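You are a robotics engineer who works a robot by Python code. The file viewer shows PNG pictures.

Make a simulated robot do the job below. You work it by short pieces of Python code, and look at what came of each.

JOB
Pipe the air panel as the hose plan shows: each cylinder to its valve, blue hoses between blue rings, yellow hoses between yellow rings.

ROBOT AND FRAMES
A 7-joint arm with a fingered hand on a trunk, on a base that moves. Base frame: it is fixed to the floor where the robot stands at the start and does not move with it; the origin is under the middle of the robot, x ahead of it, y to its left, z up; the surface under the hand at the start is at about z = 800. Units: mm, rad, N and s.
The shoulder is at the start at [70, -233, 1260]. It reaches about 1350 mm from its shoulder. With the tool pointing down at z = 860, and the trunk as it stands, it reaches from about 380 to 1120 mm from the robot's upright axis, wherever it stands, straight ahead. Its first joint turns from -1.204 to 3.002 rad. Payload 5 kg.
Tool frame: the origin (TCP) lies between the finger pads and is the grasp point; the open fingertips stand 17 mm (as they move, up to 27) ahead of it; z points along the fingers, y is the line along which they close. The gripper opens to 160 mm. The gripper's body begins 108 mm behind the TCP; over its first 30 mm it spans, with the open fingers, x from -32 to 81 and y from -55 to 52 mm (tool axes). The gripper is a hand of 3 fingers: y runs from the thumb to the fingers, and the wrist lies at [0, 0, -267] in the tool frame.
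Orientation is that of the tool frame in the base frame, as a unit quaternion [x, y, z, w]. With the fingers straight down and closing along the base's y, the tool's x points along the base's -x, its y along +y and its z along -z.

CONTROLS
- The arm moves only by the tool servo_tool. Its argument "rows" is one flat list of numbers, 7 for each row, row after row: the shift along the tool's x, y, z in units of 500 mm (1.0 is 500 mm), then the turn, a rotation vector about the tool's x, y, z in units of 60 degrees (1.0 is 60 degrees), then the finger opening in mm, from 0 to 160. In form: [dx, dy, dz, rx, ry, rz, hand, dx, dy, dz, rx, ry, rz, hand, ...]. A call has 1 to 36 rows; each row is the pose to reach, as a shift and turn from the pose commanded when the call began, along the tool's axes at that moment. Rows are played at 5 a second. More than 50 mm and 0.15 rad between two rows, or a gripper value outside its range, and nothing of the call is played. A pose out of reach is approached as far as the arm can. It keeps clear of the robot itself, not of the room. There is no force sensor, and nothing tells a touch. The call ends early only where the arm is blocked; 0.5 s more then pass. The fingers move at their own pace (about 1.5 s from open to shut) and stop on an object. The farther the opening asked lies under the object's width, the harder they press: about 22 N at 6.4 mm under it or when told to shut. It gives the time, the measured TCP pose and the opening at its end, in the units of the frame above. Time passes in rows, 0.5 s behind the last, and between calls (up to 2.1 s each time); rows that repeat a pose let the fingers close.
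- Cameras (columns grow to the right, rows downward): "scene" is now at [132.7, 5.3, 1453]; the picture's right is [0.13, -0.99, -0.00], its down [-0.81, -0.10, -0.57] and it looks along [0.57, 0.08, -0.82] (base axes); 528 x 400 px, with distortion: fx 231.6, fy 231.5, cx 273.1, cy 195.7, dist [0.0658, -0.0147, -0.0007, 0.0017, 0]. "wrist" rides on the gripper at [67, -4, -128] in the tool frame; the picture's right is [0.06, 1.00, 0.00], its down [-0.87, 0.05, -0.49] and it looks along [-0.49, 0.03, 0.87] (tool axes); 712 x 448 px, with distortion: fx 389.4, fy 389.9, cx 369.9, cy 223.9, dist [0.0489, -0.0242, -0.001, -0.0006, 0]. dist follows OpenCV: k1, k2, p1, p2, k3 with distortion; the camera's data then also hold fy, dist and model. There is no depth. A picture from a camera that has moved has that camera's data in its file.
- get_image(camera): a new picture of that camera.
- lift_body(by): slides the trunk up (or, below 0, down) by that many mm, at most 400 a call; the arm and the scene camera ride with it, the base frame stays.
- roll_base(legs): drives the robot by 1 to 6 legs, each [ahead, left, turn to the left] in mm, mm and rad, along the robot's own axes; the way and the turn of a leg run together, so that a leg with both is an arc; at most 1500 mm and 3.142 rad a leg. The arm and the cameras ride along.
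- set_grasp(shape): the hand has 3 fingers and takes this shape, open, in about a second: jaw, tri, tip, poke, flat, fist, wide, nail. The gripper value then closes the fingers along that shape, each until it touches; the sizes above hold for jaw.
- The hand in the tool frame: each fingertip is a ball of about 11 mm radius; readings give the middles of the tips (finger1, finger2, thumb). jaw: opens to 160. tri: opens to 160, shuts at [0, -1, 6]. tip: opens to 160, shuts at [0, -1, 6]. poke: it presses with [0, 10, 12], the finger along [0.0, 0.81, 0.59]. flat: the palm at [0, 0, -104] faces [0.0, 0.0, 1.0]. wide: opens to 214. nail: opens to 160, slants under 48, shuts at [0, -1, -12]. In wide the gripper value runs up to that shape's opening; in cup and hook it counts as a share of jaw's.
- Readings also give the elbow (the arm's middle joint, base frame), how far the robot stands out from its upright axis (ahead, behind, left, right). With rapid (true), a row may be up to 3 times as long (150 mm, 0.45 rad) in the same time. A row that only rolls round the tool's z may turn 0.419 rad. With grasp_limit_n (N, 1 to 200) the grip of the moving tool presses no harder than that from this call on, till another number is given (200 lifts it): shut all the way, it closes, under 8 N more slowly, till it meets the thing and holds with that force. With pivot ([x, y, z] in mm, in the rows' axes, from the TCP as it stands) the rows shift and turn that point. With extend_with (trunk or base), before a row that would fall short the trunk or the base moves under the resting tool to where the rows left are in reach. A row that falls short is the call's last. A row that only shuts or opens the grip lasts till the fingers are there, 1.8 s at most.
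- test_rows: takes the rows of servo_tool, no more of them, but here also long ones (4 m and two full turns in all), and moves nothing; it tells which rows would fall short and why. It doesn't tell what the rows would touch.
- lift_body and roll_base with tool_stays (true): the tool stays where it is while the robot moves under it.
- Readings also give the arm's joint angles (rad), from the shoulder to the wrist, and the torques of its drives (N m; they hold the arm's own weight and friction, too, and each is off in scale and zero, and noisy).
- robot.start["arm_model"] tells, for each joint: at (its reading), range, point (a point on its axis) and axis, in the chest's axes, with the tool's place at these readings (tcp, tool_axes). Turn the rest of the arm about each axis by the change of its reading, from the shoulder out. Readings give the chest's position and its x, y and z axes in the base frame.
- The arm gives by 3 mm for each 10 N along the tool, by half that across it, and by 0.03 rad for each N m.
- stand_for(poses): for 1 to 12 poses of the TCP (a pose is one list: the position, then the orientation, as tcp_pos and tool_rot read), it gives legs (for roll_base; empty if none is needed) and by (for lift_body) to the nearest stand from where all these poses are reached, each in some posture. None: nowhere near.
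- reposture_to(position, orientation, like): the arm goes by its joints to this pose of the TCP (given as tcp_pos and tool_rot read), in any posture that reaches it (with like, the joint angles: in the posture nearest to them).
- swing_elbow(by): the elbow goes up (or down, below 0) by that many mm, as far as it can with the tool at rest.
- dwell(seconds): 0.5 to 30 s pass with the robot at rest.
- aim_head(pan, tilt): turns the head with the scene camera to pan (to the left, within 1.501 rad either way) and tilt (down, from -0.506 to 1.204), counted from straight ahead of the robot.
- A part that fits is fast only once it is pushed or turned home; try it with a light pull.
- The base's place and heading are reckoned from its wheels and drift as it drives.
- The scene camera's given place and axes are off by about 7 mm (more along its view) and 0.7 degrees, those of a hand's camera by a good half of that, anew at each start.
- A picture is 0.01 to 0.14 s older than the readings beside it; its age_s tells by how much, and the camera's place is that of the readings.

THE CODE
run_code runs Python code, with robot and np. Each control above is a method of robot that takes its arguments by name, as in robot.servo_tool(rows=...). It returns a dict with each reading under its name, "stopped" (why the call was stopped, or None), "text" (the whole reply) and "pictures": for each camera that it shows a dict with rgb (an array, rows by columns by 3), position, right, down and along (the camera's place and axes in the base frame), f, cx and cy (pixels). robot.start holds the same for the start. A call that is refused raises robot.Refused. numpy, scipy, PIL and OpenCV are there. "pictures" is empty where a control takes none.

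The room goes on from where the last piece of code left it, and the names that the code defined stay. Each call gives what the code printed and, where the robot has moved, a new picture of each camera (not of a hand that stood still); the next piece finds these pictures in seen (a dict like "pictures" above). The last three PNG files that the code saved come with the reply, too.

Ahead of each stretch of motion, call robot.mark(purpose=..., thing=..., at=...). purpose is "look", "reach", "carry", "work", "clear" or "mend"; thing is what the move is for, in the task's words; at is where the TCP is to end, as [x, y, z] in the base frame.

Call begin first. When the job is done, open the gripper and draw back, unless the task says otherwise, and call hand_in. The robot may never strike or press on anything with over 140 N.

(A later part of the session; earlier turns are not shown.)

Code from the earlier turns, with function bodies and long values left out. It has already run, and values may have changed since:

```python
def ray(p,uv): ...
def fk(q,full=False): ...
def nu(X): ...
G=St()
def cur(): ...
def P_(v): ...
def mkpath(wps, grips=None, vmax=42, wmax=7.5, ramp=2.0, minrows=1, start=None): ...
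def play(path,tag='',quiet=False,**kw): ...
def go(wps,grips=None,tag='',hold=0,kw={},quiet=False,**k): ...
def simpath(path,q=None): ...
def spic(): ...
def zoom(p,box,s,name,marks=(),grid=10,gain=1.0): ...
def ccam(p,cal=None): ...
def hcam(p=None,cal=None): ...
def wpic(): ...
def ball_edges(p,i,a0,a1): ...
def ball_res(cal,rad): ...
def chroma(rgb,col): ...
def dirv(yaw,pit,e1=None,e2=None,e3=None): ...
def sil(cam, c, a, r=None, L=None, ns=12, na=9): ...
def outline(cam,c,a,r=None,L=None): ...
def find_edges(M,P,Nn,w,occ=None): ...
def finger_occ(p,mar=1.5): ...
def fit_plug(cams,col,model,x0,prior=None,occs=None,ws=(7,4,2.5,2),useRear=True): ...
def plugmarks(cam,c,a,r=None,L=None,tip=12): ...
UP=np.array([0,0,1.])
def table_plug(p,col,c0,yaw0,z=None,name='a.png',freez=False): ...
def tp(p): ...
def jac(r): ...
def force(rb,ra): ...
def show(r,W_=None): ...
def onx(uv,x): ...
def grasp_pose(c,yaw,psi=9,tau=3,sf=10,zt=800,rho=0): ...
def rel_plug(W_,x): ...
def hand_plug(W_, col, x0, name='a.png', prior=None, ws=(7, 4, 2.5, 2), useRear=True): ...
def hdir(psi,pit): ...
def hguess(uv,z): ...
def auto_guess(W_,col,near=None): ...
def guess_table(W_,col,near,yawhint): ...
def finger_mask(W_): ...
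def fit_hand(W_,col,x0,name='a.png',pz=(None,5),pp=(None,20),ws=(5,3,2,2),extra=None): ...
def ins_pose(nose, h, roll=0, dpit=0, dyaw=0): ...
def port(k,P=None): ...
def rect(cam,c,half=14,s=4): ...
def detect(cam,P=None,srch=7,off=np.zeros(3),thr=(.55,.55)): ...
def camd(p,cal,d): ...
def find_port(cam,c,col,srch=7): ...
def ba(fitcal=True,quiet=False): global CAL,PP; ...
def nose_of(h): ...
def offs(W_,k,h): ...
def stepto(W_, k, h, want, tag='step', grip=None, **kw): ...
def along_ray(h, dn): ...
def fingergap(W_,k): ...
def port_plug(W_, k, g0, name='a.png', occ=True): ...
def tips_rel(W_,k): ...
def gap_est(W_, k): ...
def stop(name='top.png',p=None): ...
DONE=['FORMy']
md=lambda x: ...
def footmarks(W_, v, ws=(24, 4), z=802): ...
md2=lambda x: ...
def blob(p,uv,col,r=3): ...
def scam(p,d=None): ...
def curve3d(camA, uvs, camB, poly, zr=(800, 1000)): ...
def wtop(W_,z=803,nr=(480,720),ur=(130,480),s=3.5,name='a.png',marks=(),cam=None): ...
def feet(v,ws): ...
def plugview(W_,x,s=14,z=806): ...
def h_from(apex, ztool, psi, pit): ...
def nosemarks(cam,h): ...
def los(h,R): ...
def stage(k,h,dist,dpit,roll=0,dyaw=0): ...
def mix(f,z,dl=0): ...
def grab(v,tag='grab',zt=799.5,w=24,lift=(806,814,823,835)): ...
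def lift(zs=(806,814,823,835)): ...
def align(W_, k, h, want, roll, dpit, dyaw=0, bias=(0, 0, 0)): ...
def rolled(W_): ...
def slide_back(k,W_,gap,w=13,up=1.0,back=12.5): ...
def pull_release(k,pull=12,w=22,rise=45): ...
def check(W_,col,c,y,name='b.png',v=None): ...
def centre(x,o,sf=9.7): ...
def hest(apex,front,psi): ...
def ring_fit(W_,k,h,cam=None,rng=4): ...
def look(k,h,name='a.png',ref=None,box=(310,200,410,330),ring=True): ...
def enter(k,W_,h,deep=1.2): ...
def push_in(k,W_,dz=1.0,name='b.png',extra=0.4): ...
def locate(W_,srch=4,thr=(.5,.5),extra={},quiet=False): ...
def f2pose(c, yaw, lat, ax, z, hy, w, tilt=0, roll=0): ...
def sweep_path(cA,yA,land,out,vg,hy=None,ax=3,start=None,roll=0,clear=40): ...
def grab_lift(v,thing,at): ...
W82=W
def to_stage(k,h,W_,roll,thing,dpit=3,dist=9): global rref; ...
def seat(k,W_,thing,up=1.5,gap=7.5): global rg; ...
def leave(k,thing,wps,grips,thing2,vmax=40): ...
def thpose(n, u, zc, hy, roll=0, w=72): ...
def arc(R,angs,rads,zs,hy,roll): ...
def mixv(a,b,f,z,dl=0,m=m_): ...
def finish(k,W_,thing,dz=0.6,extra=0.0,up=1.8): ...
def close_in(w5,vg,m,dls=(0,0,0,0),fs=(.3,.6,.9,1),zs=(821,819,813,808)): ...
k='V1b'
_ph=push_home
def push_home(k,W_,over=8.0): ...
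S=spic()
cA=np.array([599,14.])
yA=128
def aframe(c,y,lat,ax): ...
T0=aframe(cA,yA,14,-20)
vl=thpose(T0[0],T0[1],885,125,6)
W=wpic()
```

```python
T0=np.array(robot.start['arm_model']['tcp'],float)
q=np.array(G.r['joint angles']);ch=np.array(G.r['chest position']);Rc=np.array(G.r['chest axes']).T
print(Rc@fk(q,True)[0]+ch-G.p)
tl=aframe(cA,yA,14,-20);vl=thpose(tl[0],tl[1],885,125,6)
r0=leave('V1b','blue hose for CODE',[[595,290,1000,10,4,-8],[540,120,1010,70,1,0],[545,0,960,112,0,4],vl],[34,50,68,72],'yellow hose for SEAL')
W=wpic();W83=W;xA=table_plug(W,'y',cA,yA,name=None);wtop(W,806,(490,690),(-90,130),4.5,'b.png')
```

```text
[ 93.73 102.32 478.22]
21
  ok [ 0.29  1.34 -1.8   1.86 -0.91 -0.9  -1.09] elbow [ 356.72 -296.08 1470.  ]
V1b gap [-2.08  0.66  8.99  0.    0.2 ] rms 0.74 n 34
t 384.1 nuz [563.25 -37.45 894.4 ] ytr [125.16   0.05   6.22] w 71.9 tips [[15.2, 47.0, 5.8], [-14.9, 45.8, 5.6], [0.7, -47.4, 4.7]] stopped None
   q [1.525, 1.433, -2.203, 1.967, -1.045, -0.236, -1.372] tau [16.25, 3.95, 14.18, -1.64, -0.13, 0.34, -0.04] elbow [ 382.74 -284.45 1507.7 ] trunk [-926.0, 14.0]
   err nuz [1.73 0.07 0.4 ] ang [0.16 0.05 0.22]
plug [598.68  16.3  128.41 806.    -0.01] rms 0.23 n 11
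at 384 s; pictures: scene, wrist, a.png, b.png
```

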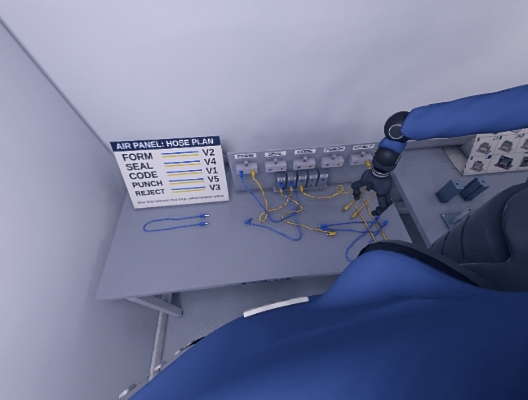

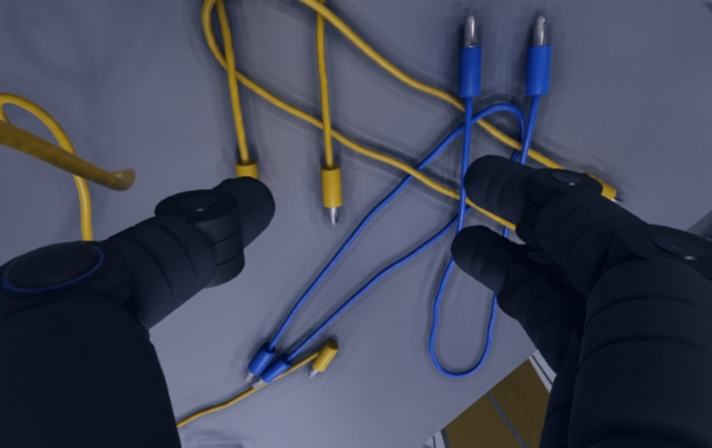

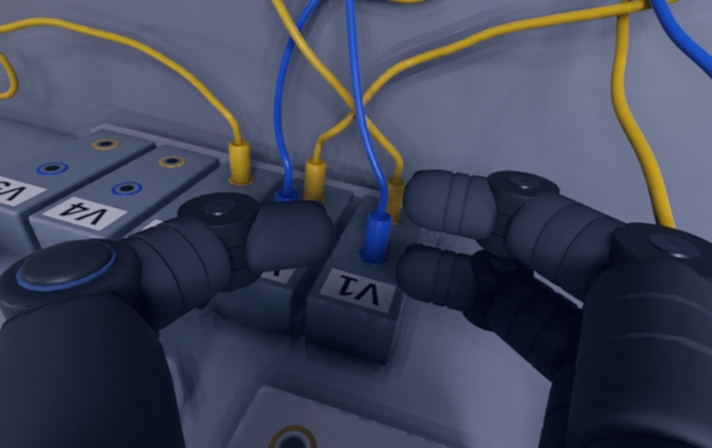

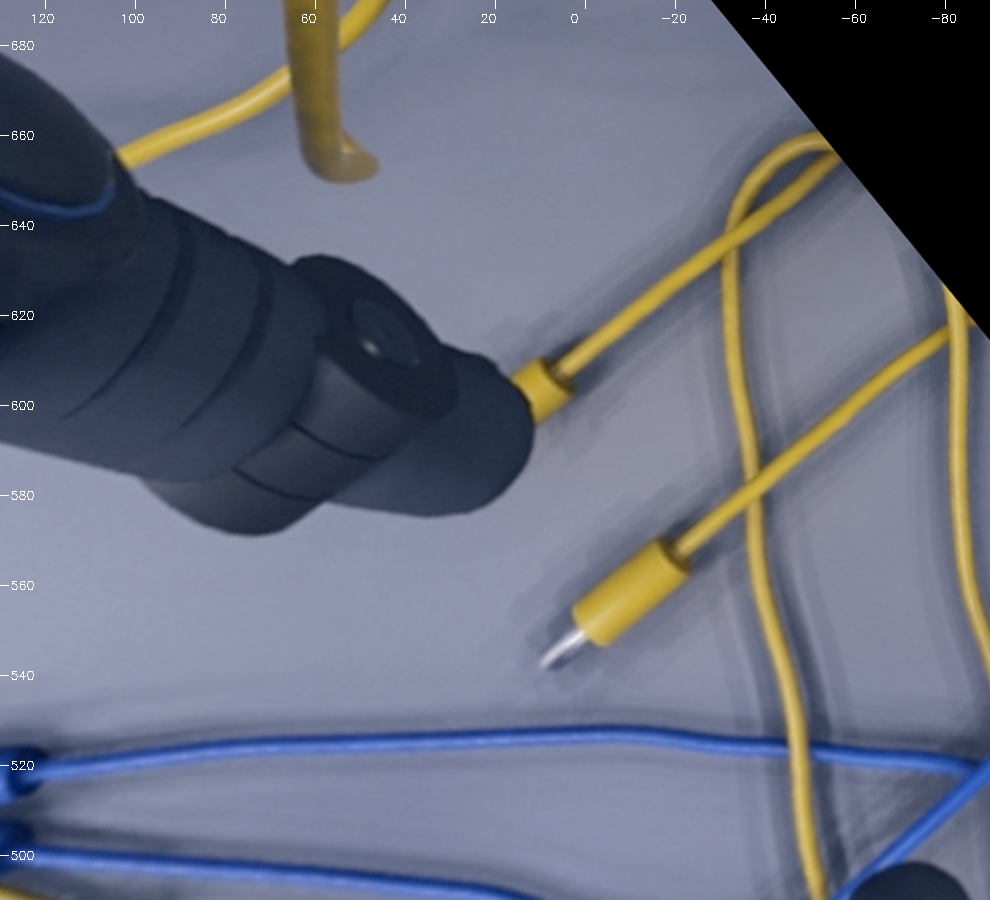

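```python
q0=np.array(robot.start['arm_model']['at'],float)
q=np.array(G.r['joint angles']);ch=np.array(G.r['chest position']);Rc=np.array(G.r['chest axes']).T
print(Rc@fk(q,True)[0]+ch-G.p)
cA=np.array([598.7,15.]);yA=128
w=[thpose(*aframe(cA,yA,la,ax),z,125,9) for la,ax,z in ((15,-27,834),(15,-27,814),(8,-21,813.5),(-8,2,813.5),(-26,32,813.5))]
robot.mark(purpose='reach',thing='yellow hose for SEAL, nudge its plug free',at=list(P_(w[-1])))
p=np.vstack([mkpath(w[:2],[72,72],vmax=22,ramp=1.4),mkpath(w[2:],[72]*3,vmax=12,ramp=1.5,start=w[1])]);print(len(p))
r=play(p,'nudge');W=wpic();wtop(W,806,(490,690),(-50,170),4.5,'b.png')
```

```text
[-0.82  1.14  4.07]
13
t 387.0 nuz [561.65  29.76 825.2 ] ytr [125.2    0.19   8.9 ] w 71.7 tips [[15.2, 47.0, 5.8], [-14.9, 45.8, 5.6], [0.0, -47.9, 4.5]] stopped None
   q [1.346, 1.243, -2.145, 1.902, -0.983, -0.262, -1.244] tau [22.62, 10.77, 13.13, -3.63, 0.26, 0.56, -0.26] elbow [ 464.04 -222.68 1469.1 ] trunk [-926.0, 14.0]
   err nuz [0.49 0.37 0.24] ang [ 0.2   0.19 -0.1 ]
at 388 s; pictures: scene, wrist, b.png
```

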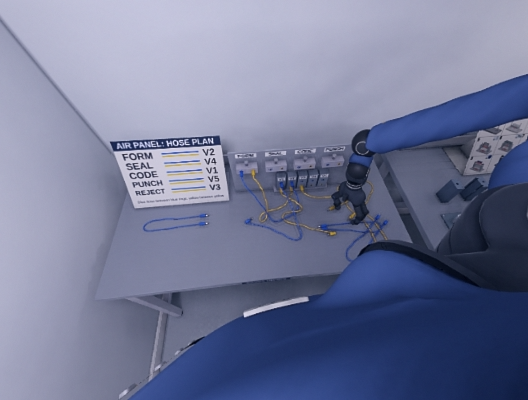

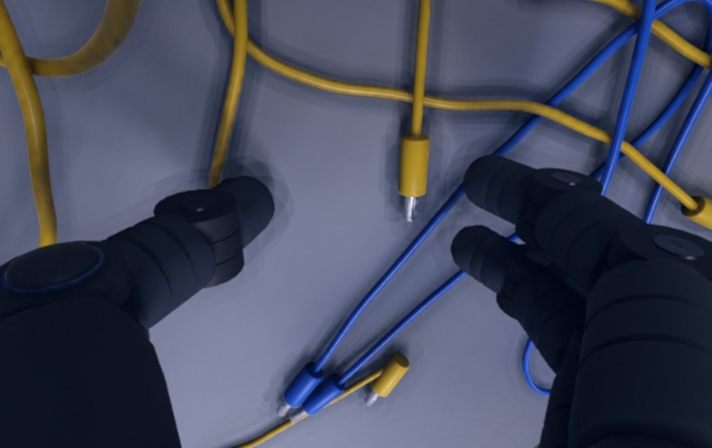

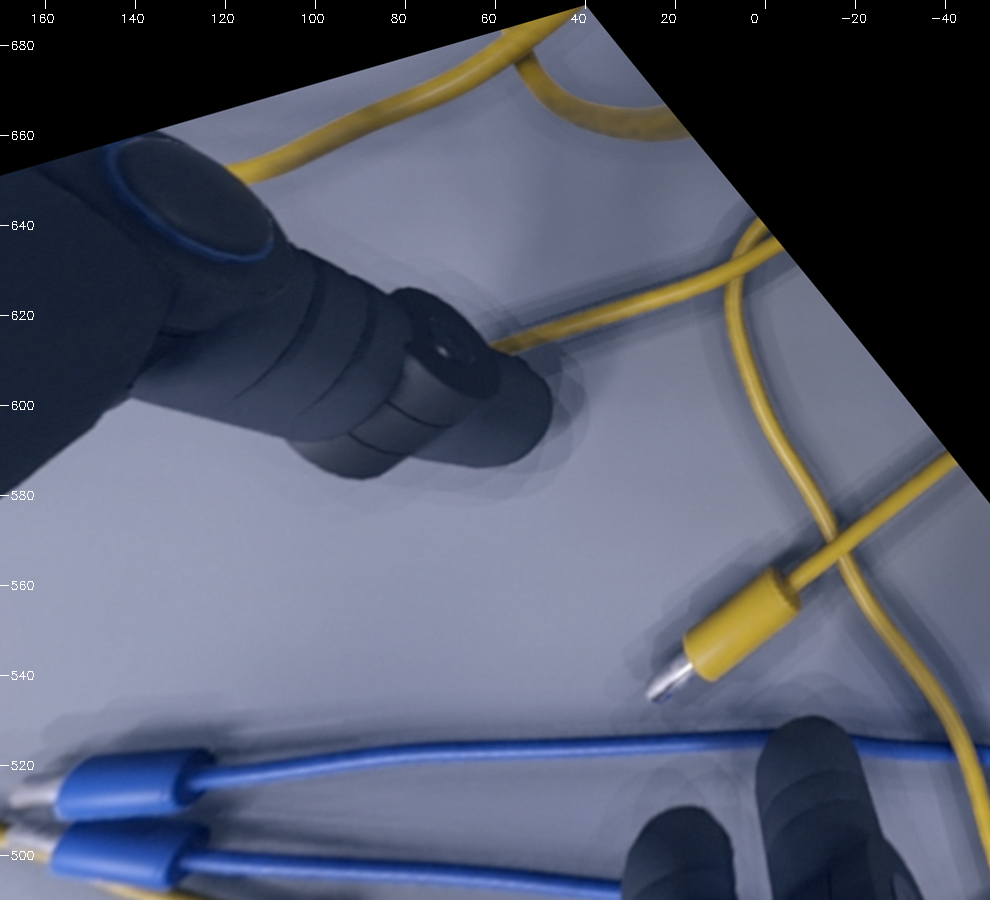

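```python
cA=np.array([606,77.]);yA=113;vg=grasp_pose(cA,yA,6,2,8.5);w5=cur();m_=nu(np.cross(UP,dirv(yA,0)))
robot.mark(purpose='reach',thing='yellow hose for SEAL',at=list(P_(vg)))
p=[np.r_[mixv(w5,vg,0,832,3,m_),62],np.r_[mixv(w5,vg,.25,834,0,m_),50],np.r_[mixv(w5,vg,.6,830,0,m_),38],np.r_[mixv(w5,vg,.9,824,0,m_),28],np.r_[mixv(w5,vg,1,820,0,m_),28]]
r=play(p,'over');W=wpic();wtop(W,806,(520,690),(-10,160),5,'b.png',feet(vg,[24]))
```

```text
t 389.3 nuz [611.82  66.61 820.8 ] ytr [118.85   1.94  -0.16] w 31.3 tips [[14.7, 24.7, -12.1], [-14.8, 25.5, -11.0], [0.1, -27.5, -13.0]] stopped None
   q [1.326, 1.246, -2.114, 1.876, -0.822, -0.264, -1.204] tau [24.58, 11.36, 13.36, -2.03, 0.4, 0.43, 0.03] elbow [ 458.45 -223.04 1464.9 ] trunk [-926.0, 14.0]
   err nuz [ 1.58 -1.76  0.8 ] ang [-0.14 -0.05  0.05]
at 390 s; pictures: scene, wrist, b.png
```

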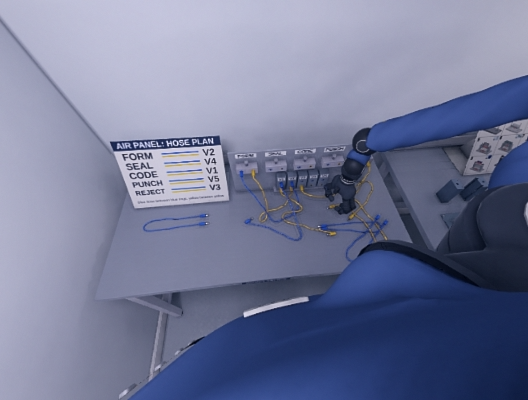

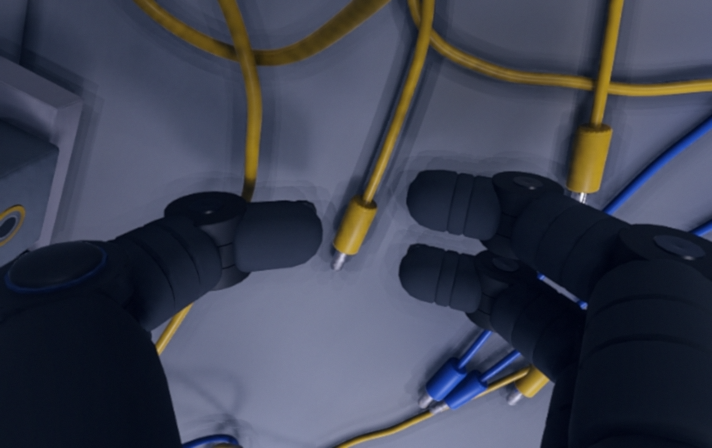

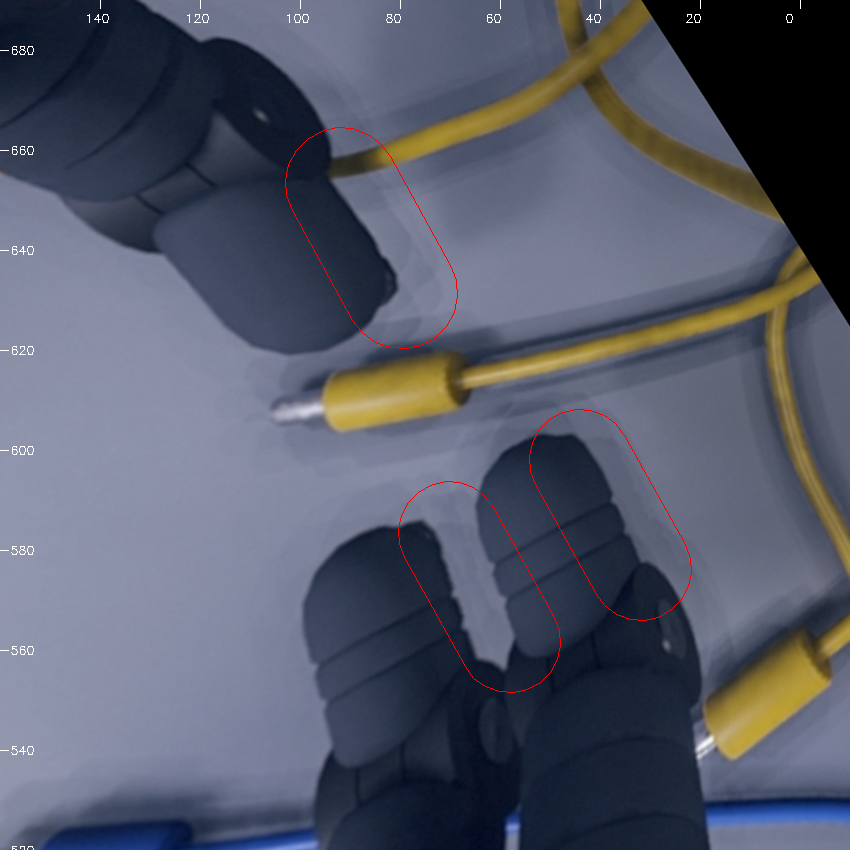

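```python
zoom(W,(150,170,340,300),7,'a.png',gain=2.0)
for uv,xs in (((208,211),(10,12,14)),((531,186),(25,27,29))):
    o_,d_=ray(hcam(),uv);print([(o_+d_*(x_-o_[0])/d_[0]).round(1).tolist() for x_ in xs])
print(W['tips'])
```

```text
[[10.0, -51.7, -19.7], [12.0, -50.1, -23.4], [14.0, -48.5, -27.1]]
[[25.0, 49.8, -19.6], [27.0, 47.5, -24.5], [29.0, 45.1, -29.4]]
[[ 14.7  24.7 -12.1]
 [-14.8  25.5 -11. ]
 [  0.1 -27.5 -13. ]]
at 390 s; pictures: a.png
```

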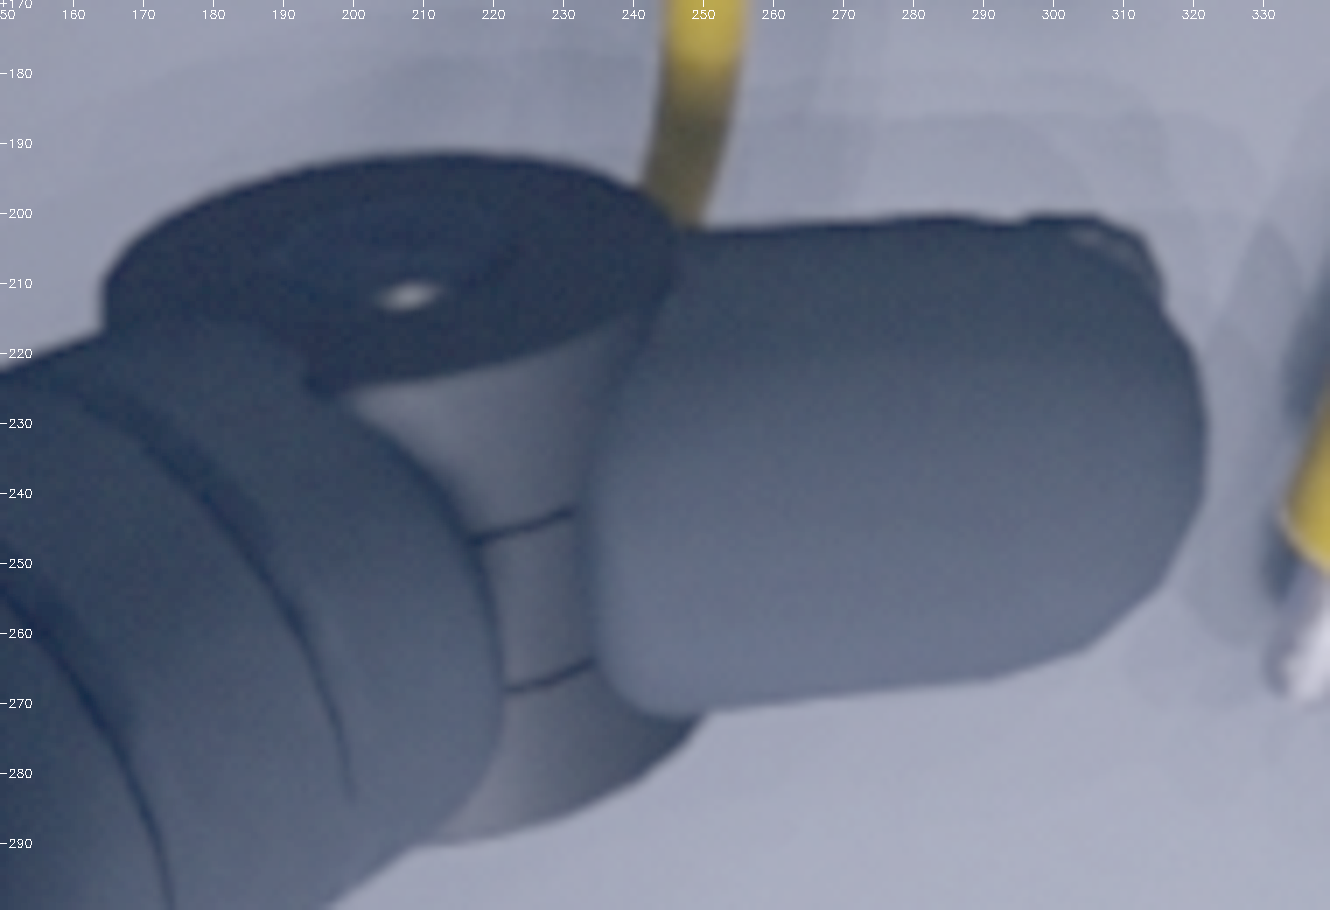

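```python
import inspect, types
names=[k for k,v in globals().items() if isinstance(v,types.FunctionType) and not k.startswith('_')]
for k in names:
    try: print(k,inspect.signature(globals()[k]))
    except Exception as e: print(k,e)
print(cur())
W=wpic()
from PIL import Image
Image.fromarray(W['rgb']).resize((1424,896),Image.LANCZOS).save('a.png')
S=spic();wtop(S,804,(300,760),(-230,760),1.5,'top.png',cam=scam(S))
```

```text
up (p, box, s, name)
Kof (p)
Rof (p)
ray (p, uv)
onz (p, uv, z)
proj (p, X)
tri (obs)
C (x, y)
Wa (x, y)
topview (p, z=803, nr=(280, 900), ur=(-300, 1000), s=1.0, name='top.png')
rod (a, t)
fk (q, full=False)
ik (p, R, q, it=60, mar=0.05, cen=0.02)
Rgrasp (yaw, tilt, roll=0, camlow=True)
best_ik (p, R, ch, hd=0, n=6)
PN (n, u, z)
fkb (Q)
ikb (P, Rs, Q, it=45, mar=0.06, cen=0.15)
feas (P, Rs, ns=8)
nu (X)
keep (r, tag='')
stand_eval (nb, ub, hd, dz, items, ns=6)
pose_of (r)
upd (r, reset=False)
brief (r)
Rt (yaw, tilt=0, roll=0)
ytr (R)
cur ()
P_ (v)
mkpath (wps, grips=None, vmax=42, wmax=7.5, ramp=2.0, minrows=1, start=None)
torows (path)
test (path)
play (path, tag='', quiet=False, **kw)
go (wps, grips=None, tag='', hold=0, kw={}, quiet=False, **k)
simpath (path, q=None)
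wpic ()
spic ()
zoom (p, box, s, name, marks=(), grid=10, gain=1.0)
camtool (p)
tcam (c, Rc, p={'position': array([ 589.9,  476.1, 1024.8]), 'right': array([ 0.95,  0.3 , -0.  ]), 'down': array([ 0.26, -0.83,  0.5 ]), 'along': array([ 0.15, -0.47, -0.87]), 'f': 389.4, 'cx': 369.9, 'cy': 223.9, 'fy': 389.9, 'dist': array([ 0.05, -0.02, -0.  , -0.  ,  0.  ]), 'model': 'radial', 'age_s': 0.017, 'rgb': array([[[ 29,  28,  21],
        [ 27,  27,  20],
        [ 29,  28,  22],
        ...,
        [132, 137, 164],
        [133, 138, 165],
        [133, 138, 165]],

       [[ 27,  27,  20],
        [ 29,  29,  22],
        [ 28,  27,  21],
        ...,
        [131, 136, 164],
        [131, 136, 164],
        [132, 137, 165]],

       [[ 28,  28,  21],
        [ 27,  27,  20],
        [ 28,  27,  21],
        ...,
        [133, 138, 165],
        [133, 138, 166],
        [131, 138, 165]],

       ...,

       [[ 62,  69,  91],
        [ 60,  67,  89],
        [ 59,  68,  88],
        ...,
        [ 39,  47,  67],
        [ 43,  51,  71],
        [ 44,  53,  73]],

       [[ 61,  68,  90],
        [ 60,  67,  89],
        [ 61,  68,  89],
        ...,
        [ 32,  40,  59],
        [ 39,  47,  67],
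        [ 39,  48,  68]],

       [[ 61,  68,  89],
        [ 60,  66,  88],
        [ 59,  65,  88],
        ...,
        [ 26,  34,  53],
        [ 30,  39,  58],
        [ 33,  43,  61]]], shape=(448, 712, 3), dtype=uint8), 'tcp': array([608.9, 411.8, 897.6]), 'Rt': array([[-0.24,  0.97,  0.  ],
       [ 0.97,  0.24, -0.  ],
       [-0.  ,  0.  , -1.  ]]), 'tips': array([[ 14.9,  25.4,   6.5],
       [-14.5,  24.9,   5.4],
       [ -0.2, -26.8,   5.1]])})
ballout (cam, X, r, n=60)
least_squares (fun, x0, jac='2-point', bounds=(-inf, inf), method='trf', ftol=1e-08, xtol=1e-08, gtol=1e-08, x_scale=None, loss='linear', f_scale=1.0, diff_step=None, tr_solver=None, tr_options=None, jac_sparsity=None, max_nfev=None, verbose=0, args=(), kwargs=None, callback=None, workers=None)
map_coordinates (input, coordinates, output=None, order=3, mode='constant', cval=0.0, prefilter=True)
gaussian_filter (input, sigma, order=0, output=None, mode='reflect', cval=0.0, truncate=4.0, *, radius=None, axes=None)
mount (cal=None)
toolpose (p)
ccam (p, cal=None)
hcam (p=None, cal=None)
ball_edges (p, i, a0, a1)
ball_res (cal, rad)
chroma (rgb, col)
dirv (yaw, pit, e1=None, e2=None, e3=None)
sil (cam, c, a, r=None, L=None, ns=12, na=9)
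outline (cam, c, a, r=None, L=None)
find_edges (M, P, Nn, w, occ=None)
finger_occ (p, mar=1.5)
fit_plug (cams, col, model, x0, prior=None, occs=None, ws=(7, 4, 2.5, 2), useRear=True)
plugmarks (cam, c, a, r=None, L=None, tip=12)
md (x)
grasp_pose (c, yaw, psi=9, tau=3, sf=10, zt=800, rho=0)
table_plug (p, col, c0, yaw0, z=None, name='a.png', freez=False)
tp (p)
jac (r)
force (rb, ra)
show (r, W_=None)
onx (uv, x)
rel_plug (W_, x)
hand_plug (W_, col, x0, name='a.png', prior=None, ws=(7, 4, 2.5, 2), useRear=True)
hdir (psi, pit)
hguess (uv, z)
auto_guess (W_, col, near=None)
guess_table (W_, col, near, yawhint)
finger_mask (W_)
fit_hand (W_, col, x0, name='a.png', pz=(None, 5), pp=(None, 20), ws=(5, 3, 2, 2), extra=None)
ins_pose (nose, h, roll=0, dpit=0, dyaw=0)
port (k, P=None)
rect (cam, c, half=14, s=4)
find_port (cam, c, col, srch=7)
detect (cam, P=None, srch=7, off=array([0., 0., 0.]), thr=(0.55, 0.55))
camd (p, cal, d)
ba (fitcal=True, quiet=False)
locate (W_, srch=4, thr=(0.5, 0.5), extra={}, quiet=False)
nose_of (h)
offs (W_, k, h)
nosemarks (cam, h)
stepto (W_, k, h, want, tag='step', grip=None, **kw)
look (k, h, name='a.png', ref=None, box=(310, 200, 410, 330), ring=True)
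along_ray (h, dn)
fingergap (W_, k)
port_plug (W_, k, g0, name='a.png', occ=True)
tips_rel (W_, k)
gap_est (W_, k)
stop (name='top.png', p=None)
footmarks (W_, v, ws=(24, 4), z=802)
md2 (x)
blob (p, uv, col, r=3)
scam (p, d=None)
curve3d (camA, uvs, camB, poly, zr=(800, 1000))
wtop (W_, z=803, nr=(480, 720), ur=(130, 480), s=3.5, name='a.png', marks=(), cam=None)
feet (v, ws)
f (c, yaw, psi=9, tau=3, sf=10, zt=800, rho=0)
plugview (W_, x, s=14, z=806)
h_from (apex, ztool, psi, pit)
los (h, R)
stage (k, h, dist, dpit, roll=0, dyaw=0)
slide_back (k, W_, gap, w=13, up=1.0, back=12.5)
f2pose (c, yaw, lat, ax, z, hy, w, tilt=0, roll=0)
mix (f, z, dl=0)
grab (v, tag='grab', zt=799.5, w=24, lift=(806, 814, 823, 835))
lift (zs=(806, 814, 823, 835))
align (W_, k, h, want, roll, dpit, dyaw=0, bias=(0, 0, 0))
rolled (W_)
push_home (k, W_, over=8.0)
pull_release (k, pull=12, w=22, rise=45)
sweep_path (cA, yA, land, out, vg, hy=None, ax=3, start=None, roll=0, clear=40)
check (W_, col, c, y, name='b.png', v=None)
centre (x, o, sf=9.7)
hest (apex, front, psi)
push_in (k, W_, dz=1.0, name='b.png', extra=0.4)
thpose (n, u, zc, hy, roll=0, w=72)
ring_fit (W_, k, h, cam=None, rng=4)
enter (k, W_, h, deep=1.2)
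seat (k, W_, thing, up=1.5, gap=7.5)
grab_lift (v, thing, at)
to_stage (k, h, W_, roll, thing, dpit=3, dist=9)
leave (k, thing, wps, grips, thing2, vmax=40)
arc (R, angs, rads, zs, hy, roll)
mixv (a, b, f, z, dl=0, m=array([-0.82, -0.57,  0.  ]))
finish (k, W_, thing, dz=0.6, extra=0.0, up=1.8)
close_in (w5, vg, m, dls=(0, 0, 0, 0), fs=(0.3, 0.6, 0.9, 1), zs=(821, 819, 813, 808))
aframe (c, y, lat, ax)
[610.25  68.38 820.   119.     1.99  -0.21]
at 390 s; pictures: a.png, top.png
```

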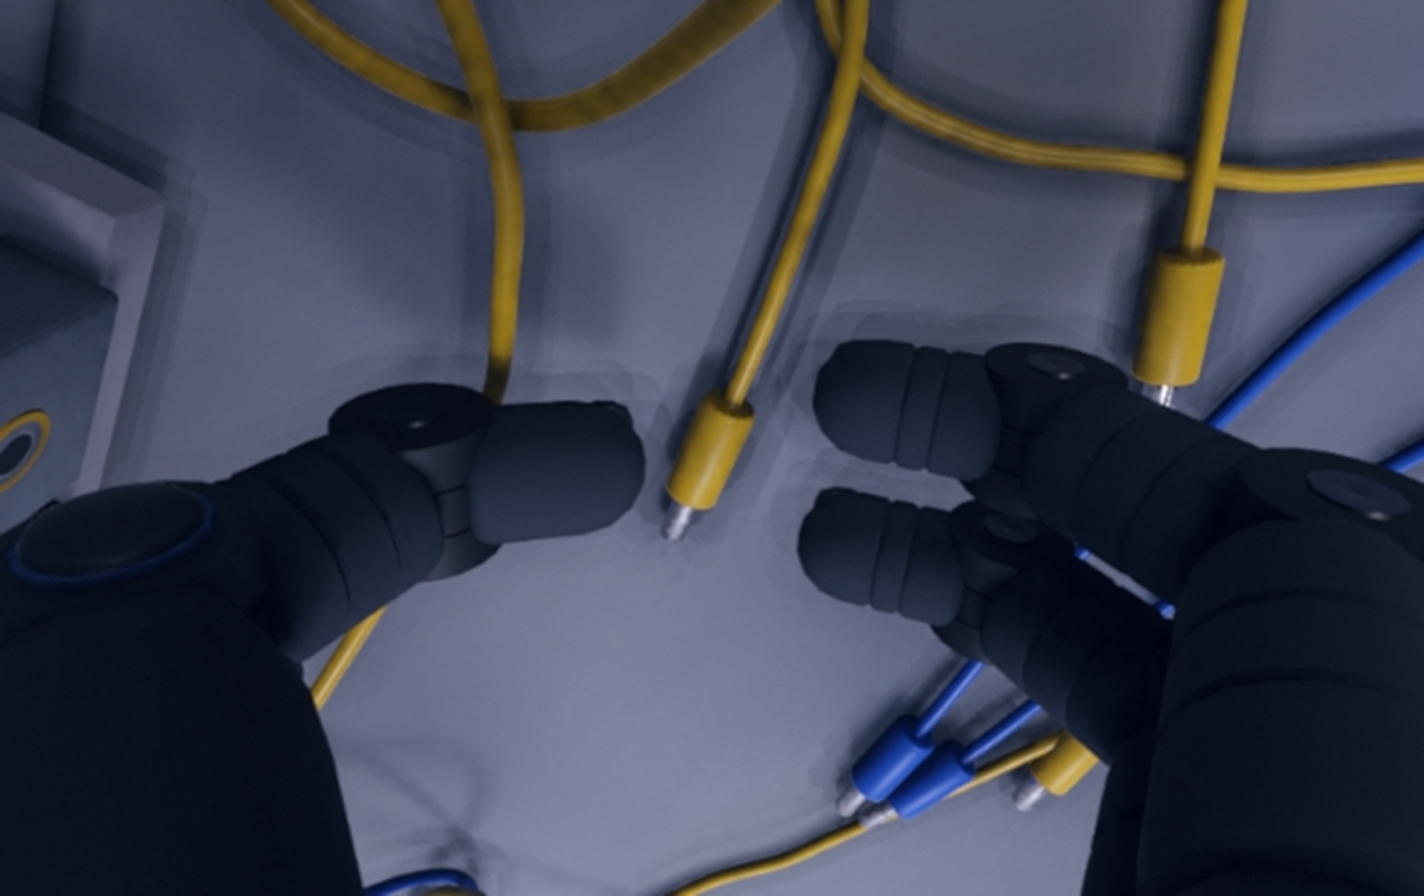

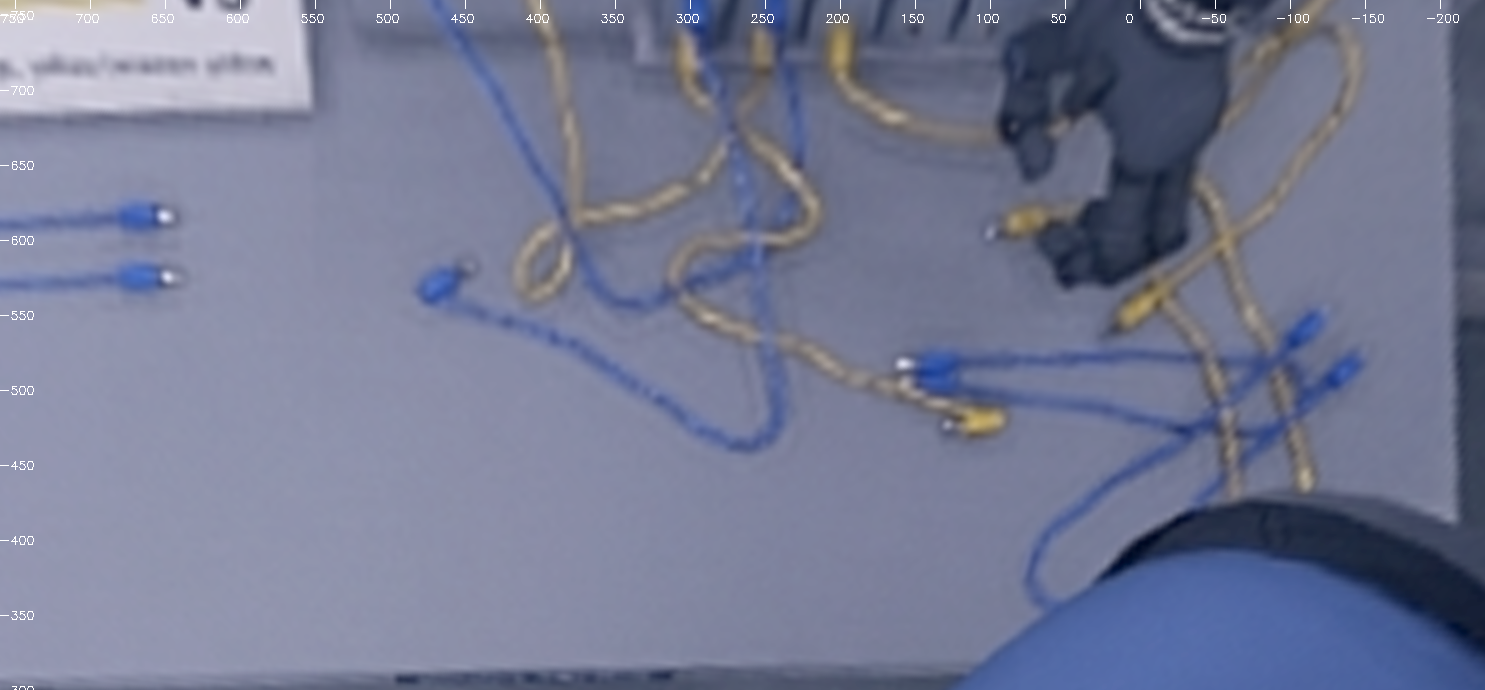

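```python
x=table_plug(W,'y',(612,81),100,name='a.png'); print(x)
vg=grasp_pose(x[:2],x[2] if len(x)==3 else x[3],7,2,8.5); print(vg)
```

```text
plug [611.37  81.33 101.03 803.93  -0.44] rms 1.29 n 37
[611.37  81.33 101.03 803.93  -0.44]
[611.04  71.97 800.88 810.93   1.99  -0.24]
at 390 s; pictures: a.png
```

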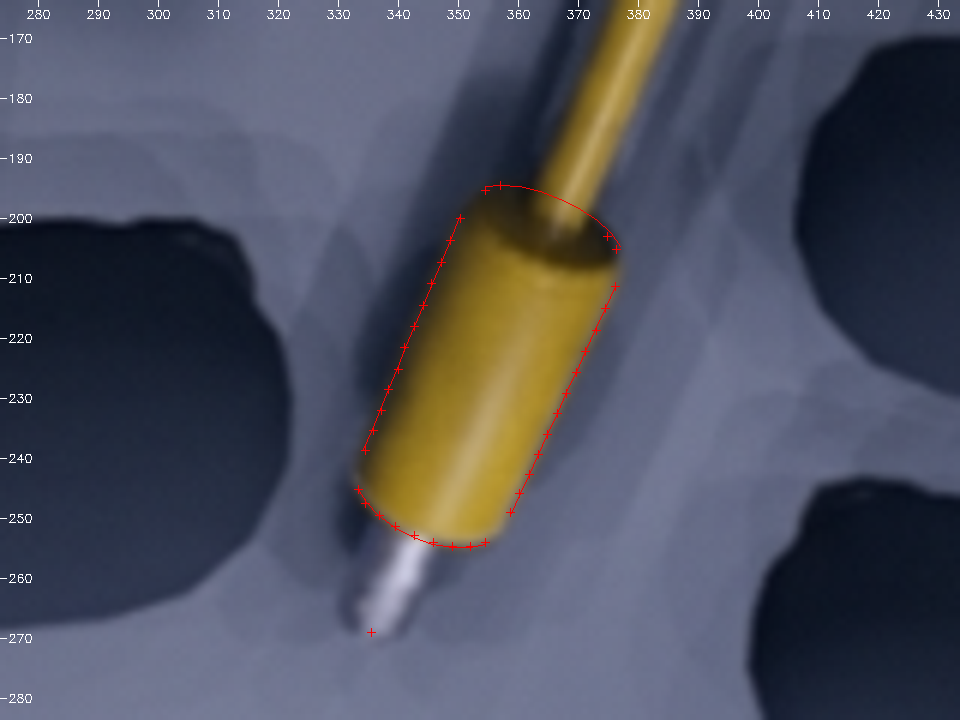

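```python
vg=grasp_pose(x[:2],x[2],7,2,8.5); print(vg)
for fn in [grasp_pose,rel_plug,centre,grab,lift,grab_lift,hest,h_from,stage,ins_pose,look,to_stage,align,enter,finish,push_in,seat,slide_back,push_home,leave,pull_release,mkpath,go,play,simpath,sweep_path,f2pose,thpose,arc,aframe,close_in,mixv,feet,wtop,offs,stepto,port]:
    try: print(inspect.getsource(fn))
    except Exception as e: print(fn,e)
```

```text
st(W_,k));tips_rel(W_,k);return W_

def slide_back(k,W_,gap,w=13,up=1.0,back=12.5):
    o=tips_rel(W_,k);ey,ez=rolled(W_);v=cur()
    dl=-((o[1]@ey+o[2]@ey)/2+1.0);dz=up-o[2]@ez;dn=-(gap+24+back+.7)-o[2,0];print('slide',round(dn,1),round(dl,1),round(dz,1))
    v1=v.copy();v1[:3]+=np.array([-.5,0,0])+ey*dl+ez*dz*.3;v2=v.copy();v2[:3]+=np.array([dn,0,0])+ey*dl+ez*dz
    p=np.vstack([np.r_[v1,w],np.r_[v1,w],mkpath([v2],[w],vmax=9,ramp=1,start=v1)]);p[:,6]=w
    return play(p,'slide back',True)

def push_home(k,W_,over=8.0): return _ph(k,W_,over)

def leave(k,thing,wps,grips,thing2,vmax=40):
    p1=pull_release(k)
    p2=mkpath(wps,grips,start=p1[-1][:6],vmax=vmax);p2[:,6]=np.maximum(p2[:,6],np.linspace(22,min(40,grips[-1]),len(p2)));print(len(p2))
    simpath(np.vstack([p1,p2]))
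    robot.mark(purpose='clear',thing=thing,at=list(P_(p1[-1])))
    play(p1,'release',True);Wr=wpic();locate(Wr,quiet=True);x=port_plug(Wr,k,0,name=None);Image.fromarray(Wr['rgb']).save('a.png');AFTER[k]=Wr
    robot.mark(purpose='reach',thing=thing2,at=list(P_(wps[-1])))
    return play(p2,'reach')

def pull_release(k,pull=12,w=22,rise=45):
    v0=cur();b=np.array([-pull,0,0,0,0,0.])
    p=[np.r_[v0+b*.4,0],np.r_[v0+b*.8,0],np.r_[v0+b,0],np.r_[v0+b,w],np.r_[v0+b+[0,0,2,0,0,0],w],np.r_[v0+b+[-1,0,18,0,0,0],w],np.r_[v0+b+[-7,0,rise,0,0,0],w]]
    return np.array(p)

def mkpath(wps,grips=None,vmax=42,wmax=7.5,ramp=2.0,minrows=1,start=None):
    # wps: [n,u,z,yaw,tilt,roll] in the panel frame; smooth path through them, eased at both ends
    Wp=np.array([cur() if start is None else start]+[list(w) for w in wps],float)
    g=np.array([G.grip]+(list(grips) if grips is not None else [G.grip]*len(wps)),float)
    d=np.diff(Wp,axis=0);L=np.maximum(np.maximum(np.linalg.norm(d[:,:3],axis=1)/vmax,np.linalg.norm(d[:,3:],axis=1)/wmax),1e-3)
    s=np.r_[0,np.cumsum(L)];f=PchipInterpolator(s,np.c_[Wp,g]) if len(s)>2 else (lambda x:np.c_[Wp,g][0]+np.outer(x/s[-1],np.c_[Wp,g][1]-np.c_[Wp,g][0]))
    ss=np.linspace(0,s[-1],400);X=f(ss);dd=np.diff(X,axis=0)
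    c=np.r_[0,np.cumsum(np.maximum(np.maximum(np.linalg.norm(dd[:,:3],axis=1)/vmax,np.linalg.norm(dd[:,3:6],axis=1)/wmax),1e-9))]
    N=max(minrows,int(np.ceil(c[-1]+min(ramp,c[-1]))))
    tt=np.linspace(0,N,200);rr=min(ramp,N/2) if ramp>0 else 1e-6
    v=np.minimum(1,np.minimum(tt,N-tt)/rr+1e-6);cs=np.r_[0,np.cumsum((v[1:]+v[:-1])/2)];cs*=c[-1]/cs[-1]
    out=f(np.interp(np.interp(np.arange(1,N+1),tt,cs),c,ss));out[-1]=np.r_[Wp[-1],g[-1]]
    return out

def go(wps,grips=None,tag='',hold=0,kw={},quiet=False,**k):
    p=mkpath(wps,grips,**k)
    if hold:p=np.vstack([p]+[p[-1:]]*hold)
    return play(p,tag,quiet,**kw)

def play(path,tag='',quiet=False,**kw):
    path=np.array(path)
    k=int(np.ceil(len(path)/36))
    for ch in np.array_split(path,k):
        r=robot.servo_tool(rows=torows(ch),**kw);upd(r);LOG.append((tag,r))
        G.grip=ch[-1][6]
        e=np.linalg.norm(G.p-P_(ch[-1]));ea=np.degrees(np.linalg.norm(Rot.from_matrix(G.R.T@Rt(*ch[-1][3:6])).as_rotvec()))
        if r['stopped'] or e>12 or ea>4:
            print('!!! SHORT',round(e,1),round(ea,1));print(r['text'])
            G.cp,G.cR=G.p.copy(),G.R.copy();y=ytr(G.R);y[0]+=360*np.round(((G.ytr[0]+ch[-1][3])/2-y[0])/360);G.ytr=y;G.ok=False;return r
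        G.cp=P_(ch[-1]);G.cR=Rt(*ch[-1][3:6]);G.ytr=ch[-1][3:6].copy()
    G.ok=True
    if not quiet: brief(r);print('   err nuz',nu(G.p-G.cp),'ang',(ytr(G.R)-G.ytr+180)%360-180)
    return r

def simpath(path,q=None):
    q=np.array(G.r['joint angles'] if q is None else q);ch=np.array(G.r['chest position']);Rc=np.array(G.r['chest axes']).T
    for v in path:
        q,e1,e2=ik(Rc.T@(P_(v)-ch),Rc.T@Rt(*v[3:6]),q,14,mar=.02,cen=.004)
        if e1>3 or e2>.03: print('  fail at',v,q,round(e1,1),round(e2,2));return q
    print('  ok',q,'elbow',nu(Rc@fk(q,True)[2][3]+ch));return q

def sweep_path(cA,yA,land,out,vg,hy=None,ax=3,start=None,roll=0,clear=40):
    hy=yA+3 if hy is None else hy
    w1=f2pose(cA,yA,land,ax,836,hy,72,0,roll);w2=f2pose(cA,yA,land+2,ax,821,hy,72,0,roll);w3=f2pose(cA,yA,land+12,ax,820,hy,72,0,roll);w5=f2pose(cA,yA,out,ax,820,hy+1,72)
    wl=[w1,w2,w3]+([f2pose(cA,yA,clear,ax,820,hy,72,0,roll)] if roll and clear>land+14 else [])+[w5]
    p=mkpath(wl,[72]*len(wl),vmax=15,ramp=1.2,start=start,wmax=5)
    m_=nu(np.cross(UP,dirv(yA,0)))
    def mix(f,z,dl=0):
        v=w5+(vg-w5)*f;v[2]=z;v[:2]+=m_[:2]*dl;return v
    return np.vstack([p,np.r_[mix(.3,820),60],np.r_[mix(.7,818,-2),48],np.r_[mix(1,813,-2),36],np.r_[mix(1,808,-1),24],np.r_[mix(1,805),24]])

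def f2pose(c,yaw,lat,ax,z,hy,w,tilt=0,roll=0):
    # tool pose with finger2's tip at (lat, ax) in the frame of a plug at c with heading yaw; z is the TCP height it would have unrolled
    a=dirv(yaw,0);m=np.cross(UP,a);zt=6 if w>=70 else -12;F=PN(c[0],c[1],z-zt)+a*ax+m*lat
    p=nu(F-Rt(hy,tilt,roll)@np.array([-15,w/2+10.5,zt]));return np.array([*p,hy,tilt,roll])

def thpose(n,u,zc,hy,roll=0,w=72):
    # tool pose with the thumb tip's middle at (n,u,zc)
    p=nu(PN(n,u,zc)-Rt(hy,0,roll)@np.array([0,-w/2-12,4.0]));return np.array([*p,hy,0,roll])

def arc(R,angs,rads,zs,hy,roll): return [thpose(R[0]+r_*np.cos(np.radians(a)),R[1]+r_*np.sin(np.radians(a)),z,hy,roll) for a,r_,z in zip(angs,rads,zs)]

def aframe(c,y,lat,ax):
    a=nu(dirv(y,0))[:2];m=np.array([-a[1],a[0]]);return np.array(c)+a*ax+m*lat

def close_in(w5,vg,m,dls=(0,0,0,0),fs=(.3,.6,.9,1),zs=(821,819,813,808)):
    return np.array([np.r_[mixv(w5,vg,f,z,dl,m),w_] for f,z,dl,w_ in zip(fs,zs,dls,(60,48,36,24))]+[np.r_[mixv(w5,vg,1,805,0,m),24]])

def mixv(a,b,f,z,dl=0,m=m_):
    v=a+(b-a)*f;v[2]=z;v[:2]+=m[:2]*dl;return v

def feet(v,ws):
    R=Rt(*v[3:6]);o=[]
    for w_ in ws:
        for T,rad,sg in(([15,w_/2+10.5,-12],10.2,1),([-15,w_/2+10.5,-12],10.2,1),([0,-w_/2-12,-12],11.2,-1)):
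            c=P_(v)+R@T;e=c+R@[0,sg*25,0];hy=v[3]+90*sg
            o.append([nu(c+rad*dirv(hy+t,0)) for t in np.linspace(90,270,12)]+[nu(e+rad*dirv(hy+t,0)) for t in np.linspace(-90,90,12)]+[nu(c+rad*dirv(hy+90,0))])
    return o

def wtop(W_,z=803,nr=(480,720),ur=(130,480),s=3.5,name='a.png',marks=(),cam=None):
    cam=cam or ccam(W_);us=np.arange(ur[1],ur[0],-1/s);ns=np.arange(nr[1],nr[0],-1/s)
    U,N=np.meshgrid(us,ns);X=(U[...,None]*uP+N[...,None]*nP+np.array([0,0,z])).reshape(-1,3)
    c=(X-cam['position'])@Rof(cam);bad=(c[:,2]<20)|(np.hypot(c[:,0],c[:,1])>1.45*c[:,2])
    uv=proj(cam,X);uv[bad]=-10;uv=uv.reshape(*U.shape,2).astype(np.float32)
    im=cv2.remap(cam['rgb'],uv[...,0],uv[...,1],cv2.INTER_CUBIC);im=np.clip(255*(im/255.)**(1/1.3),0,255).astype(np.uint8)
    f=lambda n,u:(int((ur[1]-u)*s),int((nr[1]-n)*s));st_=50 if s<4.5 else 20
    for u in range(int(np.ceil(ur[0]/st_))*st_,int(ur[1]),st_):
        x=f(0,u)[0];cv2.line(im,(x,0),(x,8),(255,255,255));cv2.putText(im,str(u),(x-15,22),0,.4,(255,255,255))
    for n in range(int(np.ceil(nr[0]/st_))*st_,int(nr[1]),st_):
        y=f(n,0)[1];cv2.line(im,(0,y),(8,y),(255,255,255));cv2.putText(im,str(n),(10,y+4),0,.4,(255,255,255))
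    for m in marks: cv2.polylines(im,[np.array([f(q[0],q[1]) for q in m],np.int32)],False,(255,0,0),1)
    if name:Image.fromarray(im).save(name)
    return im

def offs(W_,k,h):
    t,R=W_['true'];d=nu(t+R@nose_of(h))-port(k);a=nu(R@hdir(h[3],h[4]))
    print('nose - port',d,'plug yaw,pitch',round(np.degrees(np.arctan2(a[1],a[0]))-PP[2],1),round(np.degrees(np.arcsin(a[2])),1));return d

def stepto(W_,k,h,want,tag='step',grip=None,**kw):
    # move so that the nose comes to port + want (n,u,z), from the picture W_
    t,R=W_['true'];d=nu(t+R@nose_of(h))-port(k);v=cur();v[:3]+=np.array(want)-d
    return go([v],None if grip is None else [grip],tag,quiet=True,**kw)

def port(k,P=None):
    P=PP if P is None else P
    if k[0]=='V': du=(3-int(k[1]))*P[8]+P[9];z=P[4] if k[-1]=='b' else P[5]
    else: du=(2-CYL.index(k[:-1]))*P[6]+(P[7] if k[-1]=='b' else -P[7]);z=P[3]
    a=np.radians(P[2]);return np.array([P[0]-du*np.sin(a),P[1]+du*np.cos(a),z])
at 390 s; pictures: none, as the robot has not moved
```

```python
robot.mark(purpose='reach',thing='yellow hose for SEAL, first plug',at=list(P_(vg)))
v0=cur();rb=G.r
v1=vg.copy();v1[2]=805
vm=(v0+v1)/2;vm[3]=v0[3]+(v1[3]-v0[3])*.7;vm[2]=814
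r=go([vm,v1],[26,24],'sink',vmax=8,wmax=4,ramp=1)
print(force(G.r,rb))
W=wpic();x2,o=check(W,'y',x[:2],x[2])
Image.fromarray(W['rgb']).resize((1424,896),Image.LANCZOS).save('a.png')
```

```text
t 391.1 nuz [615.02  71.43 805.4 ] ytr [108.22   2.03  -0.55] w 23.8 tips [[14.9, 22.3, -11.1], [-15.2, 23.2, -11.4], [-0.2, -24.4, -13.3]] stopped None
   q [1.285, 1.23, -2.093, 1.854, -0.792, -0.274, -1.028] tau [23.3, 12.7, 13.32, -1.01, 0.47, 0.54, -0.27] elbow [ 465.44 -218.48 1453.7 ] trunk [-926.0, 14.0]
   err nuz [ 1.21 -0.85  0.4 ] ang [ 0.19  0.05 -0.31]
[ 2.02  0.75 -2.17]
plug [611.13  81.2  100.75 804.98  -1.11] rms 0.87 n 37
s,lat,z of f1,f2,thumb [[40.9, 17.9, 15.6], [11.2, 22.7, 16.9], [20.0, -26.4, 18.7]] hand [615.4  70.9 805.2 108.2   1.9  -0.5]
at 391 s; pictures: scene, wrist, b.png, a.png
```

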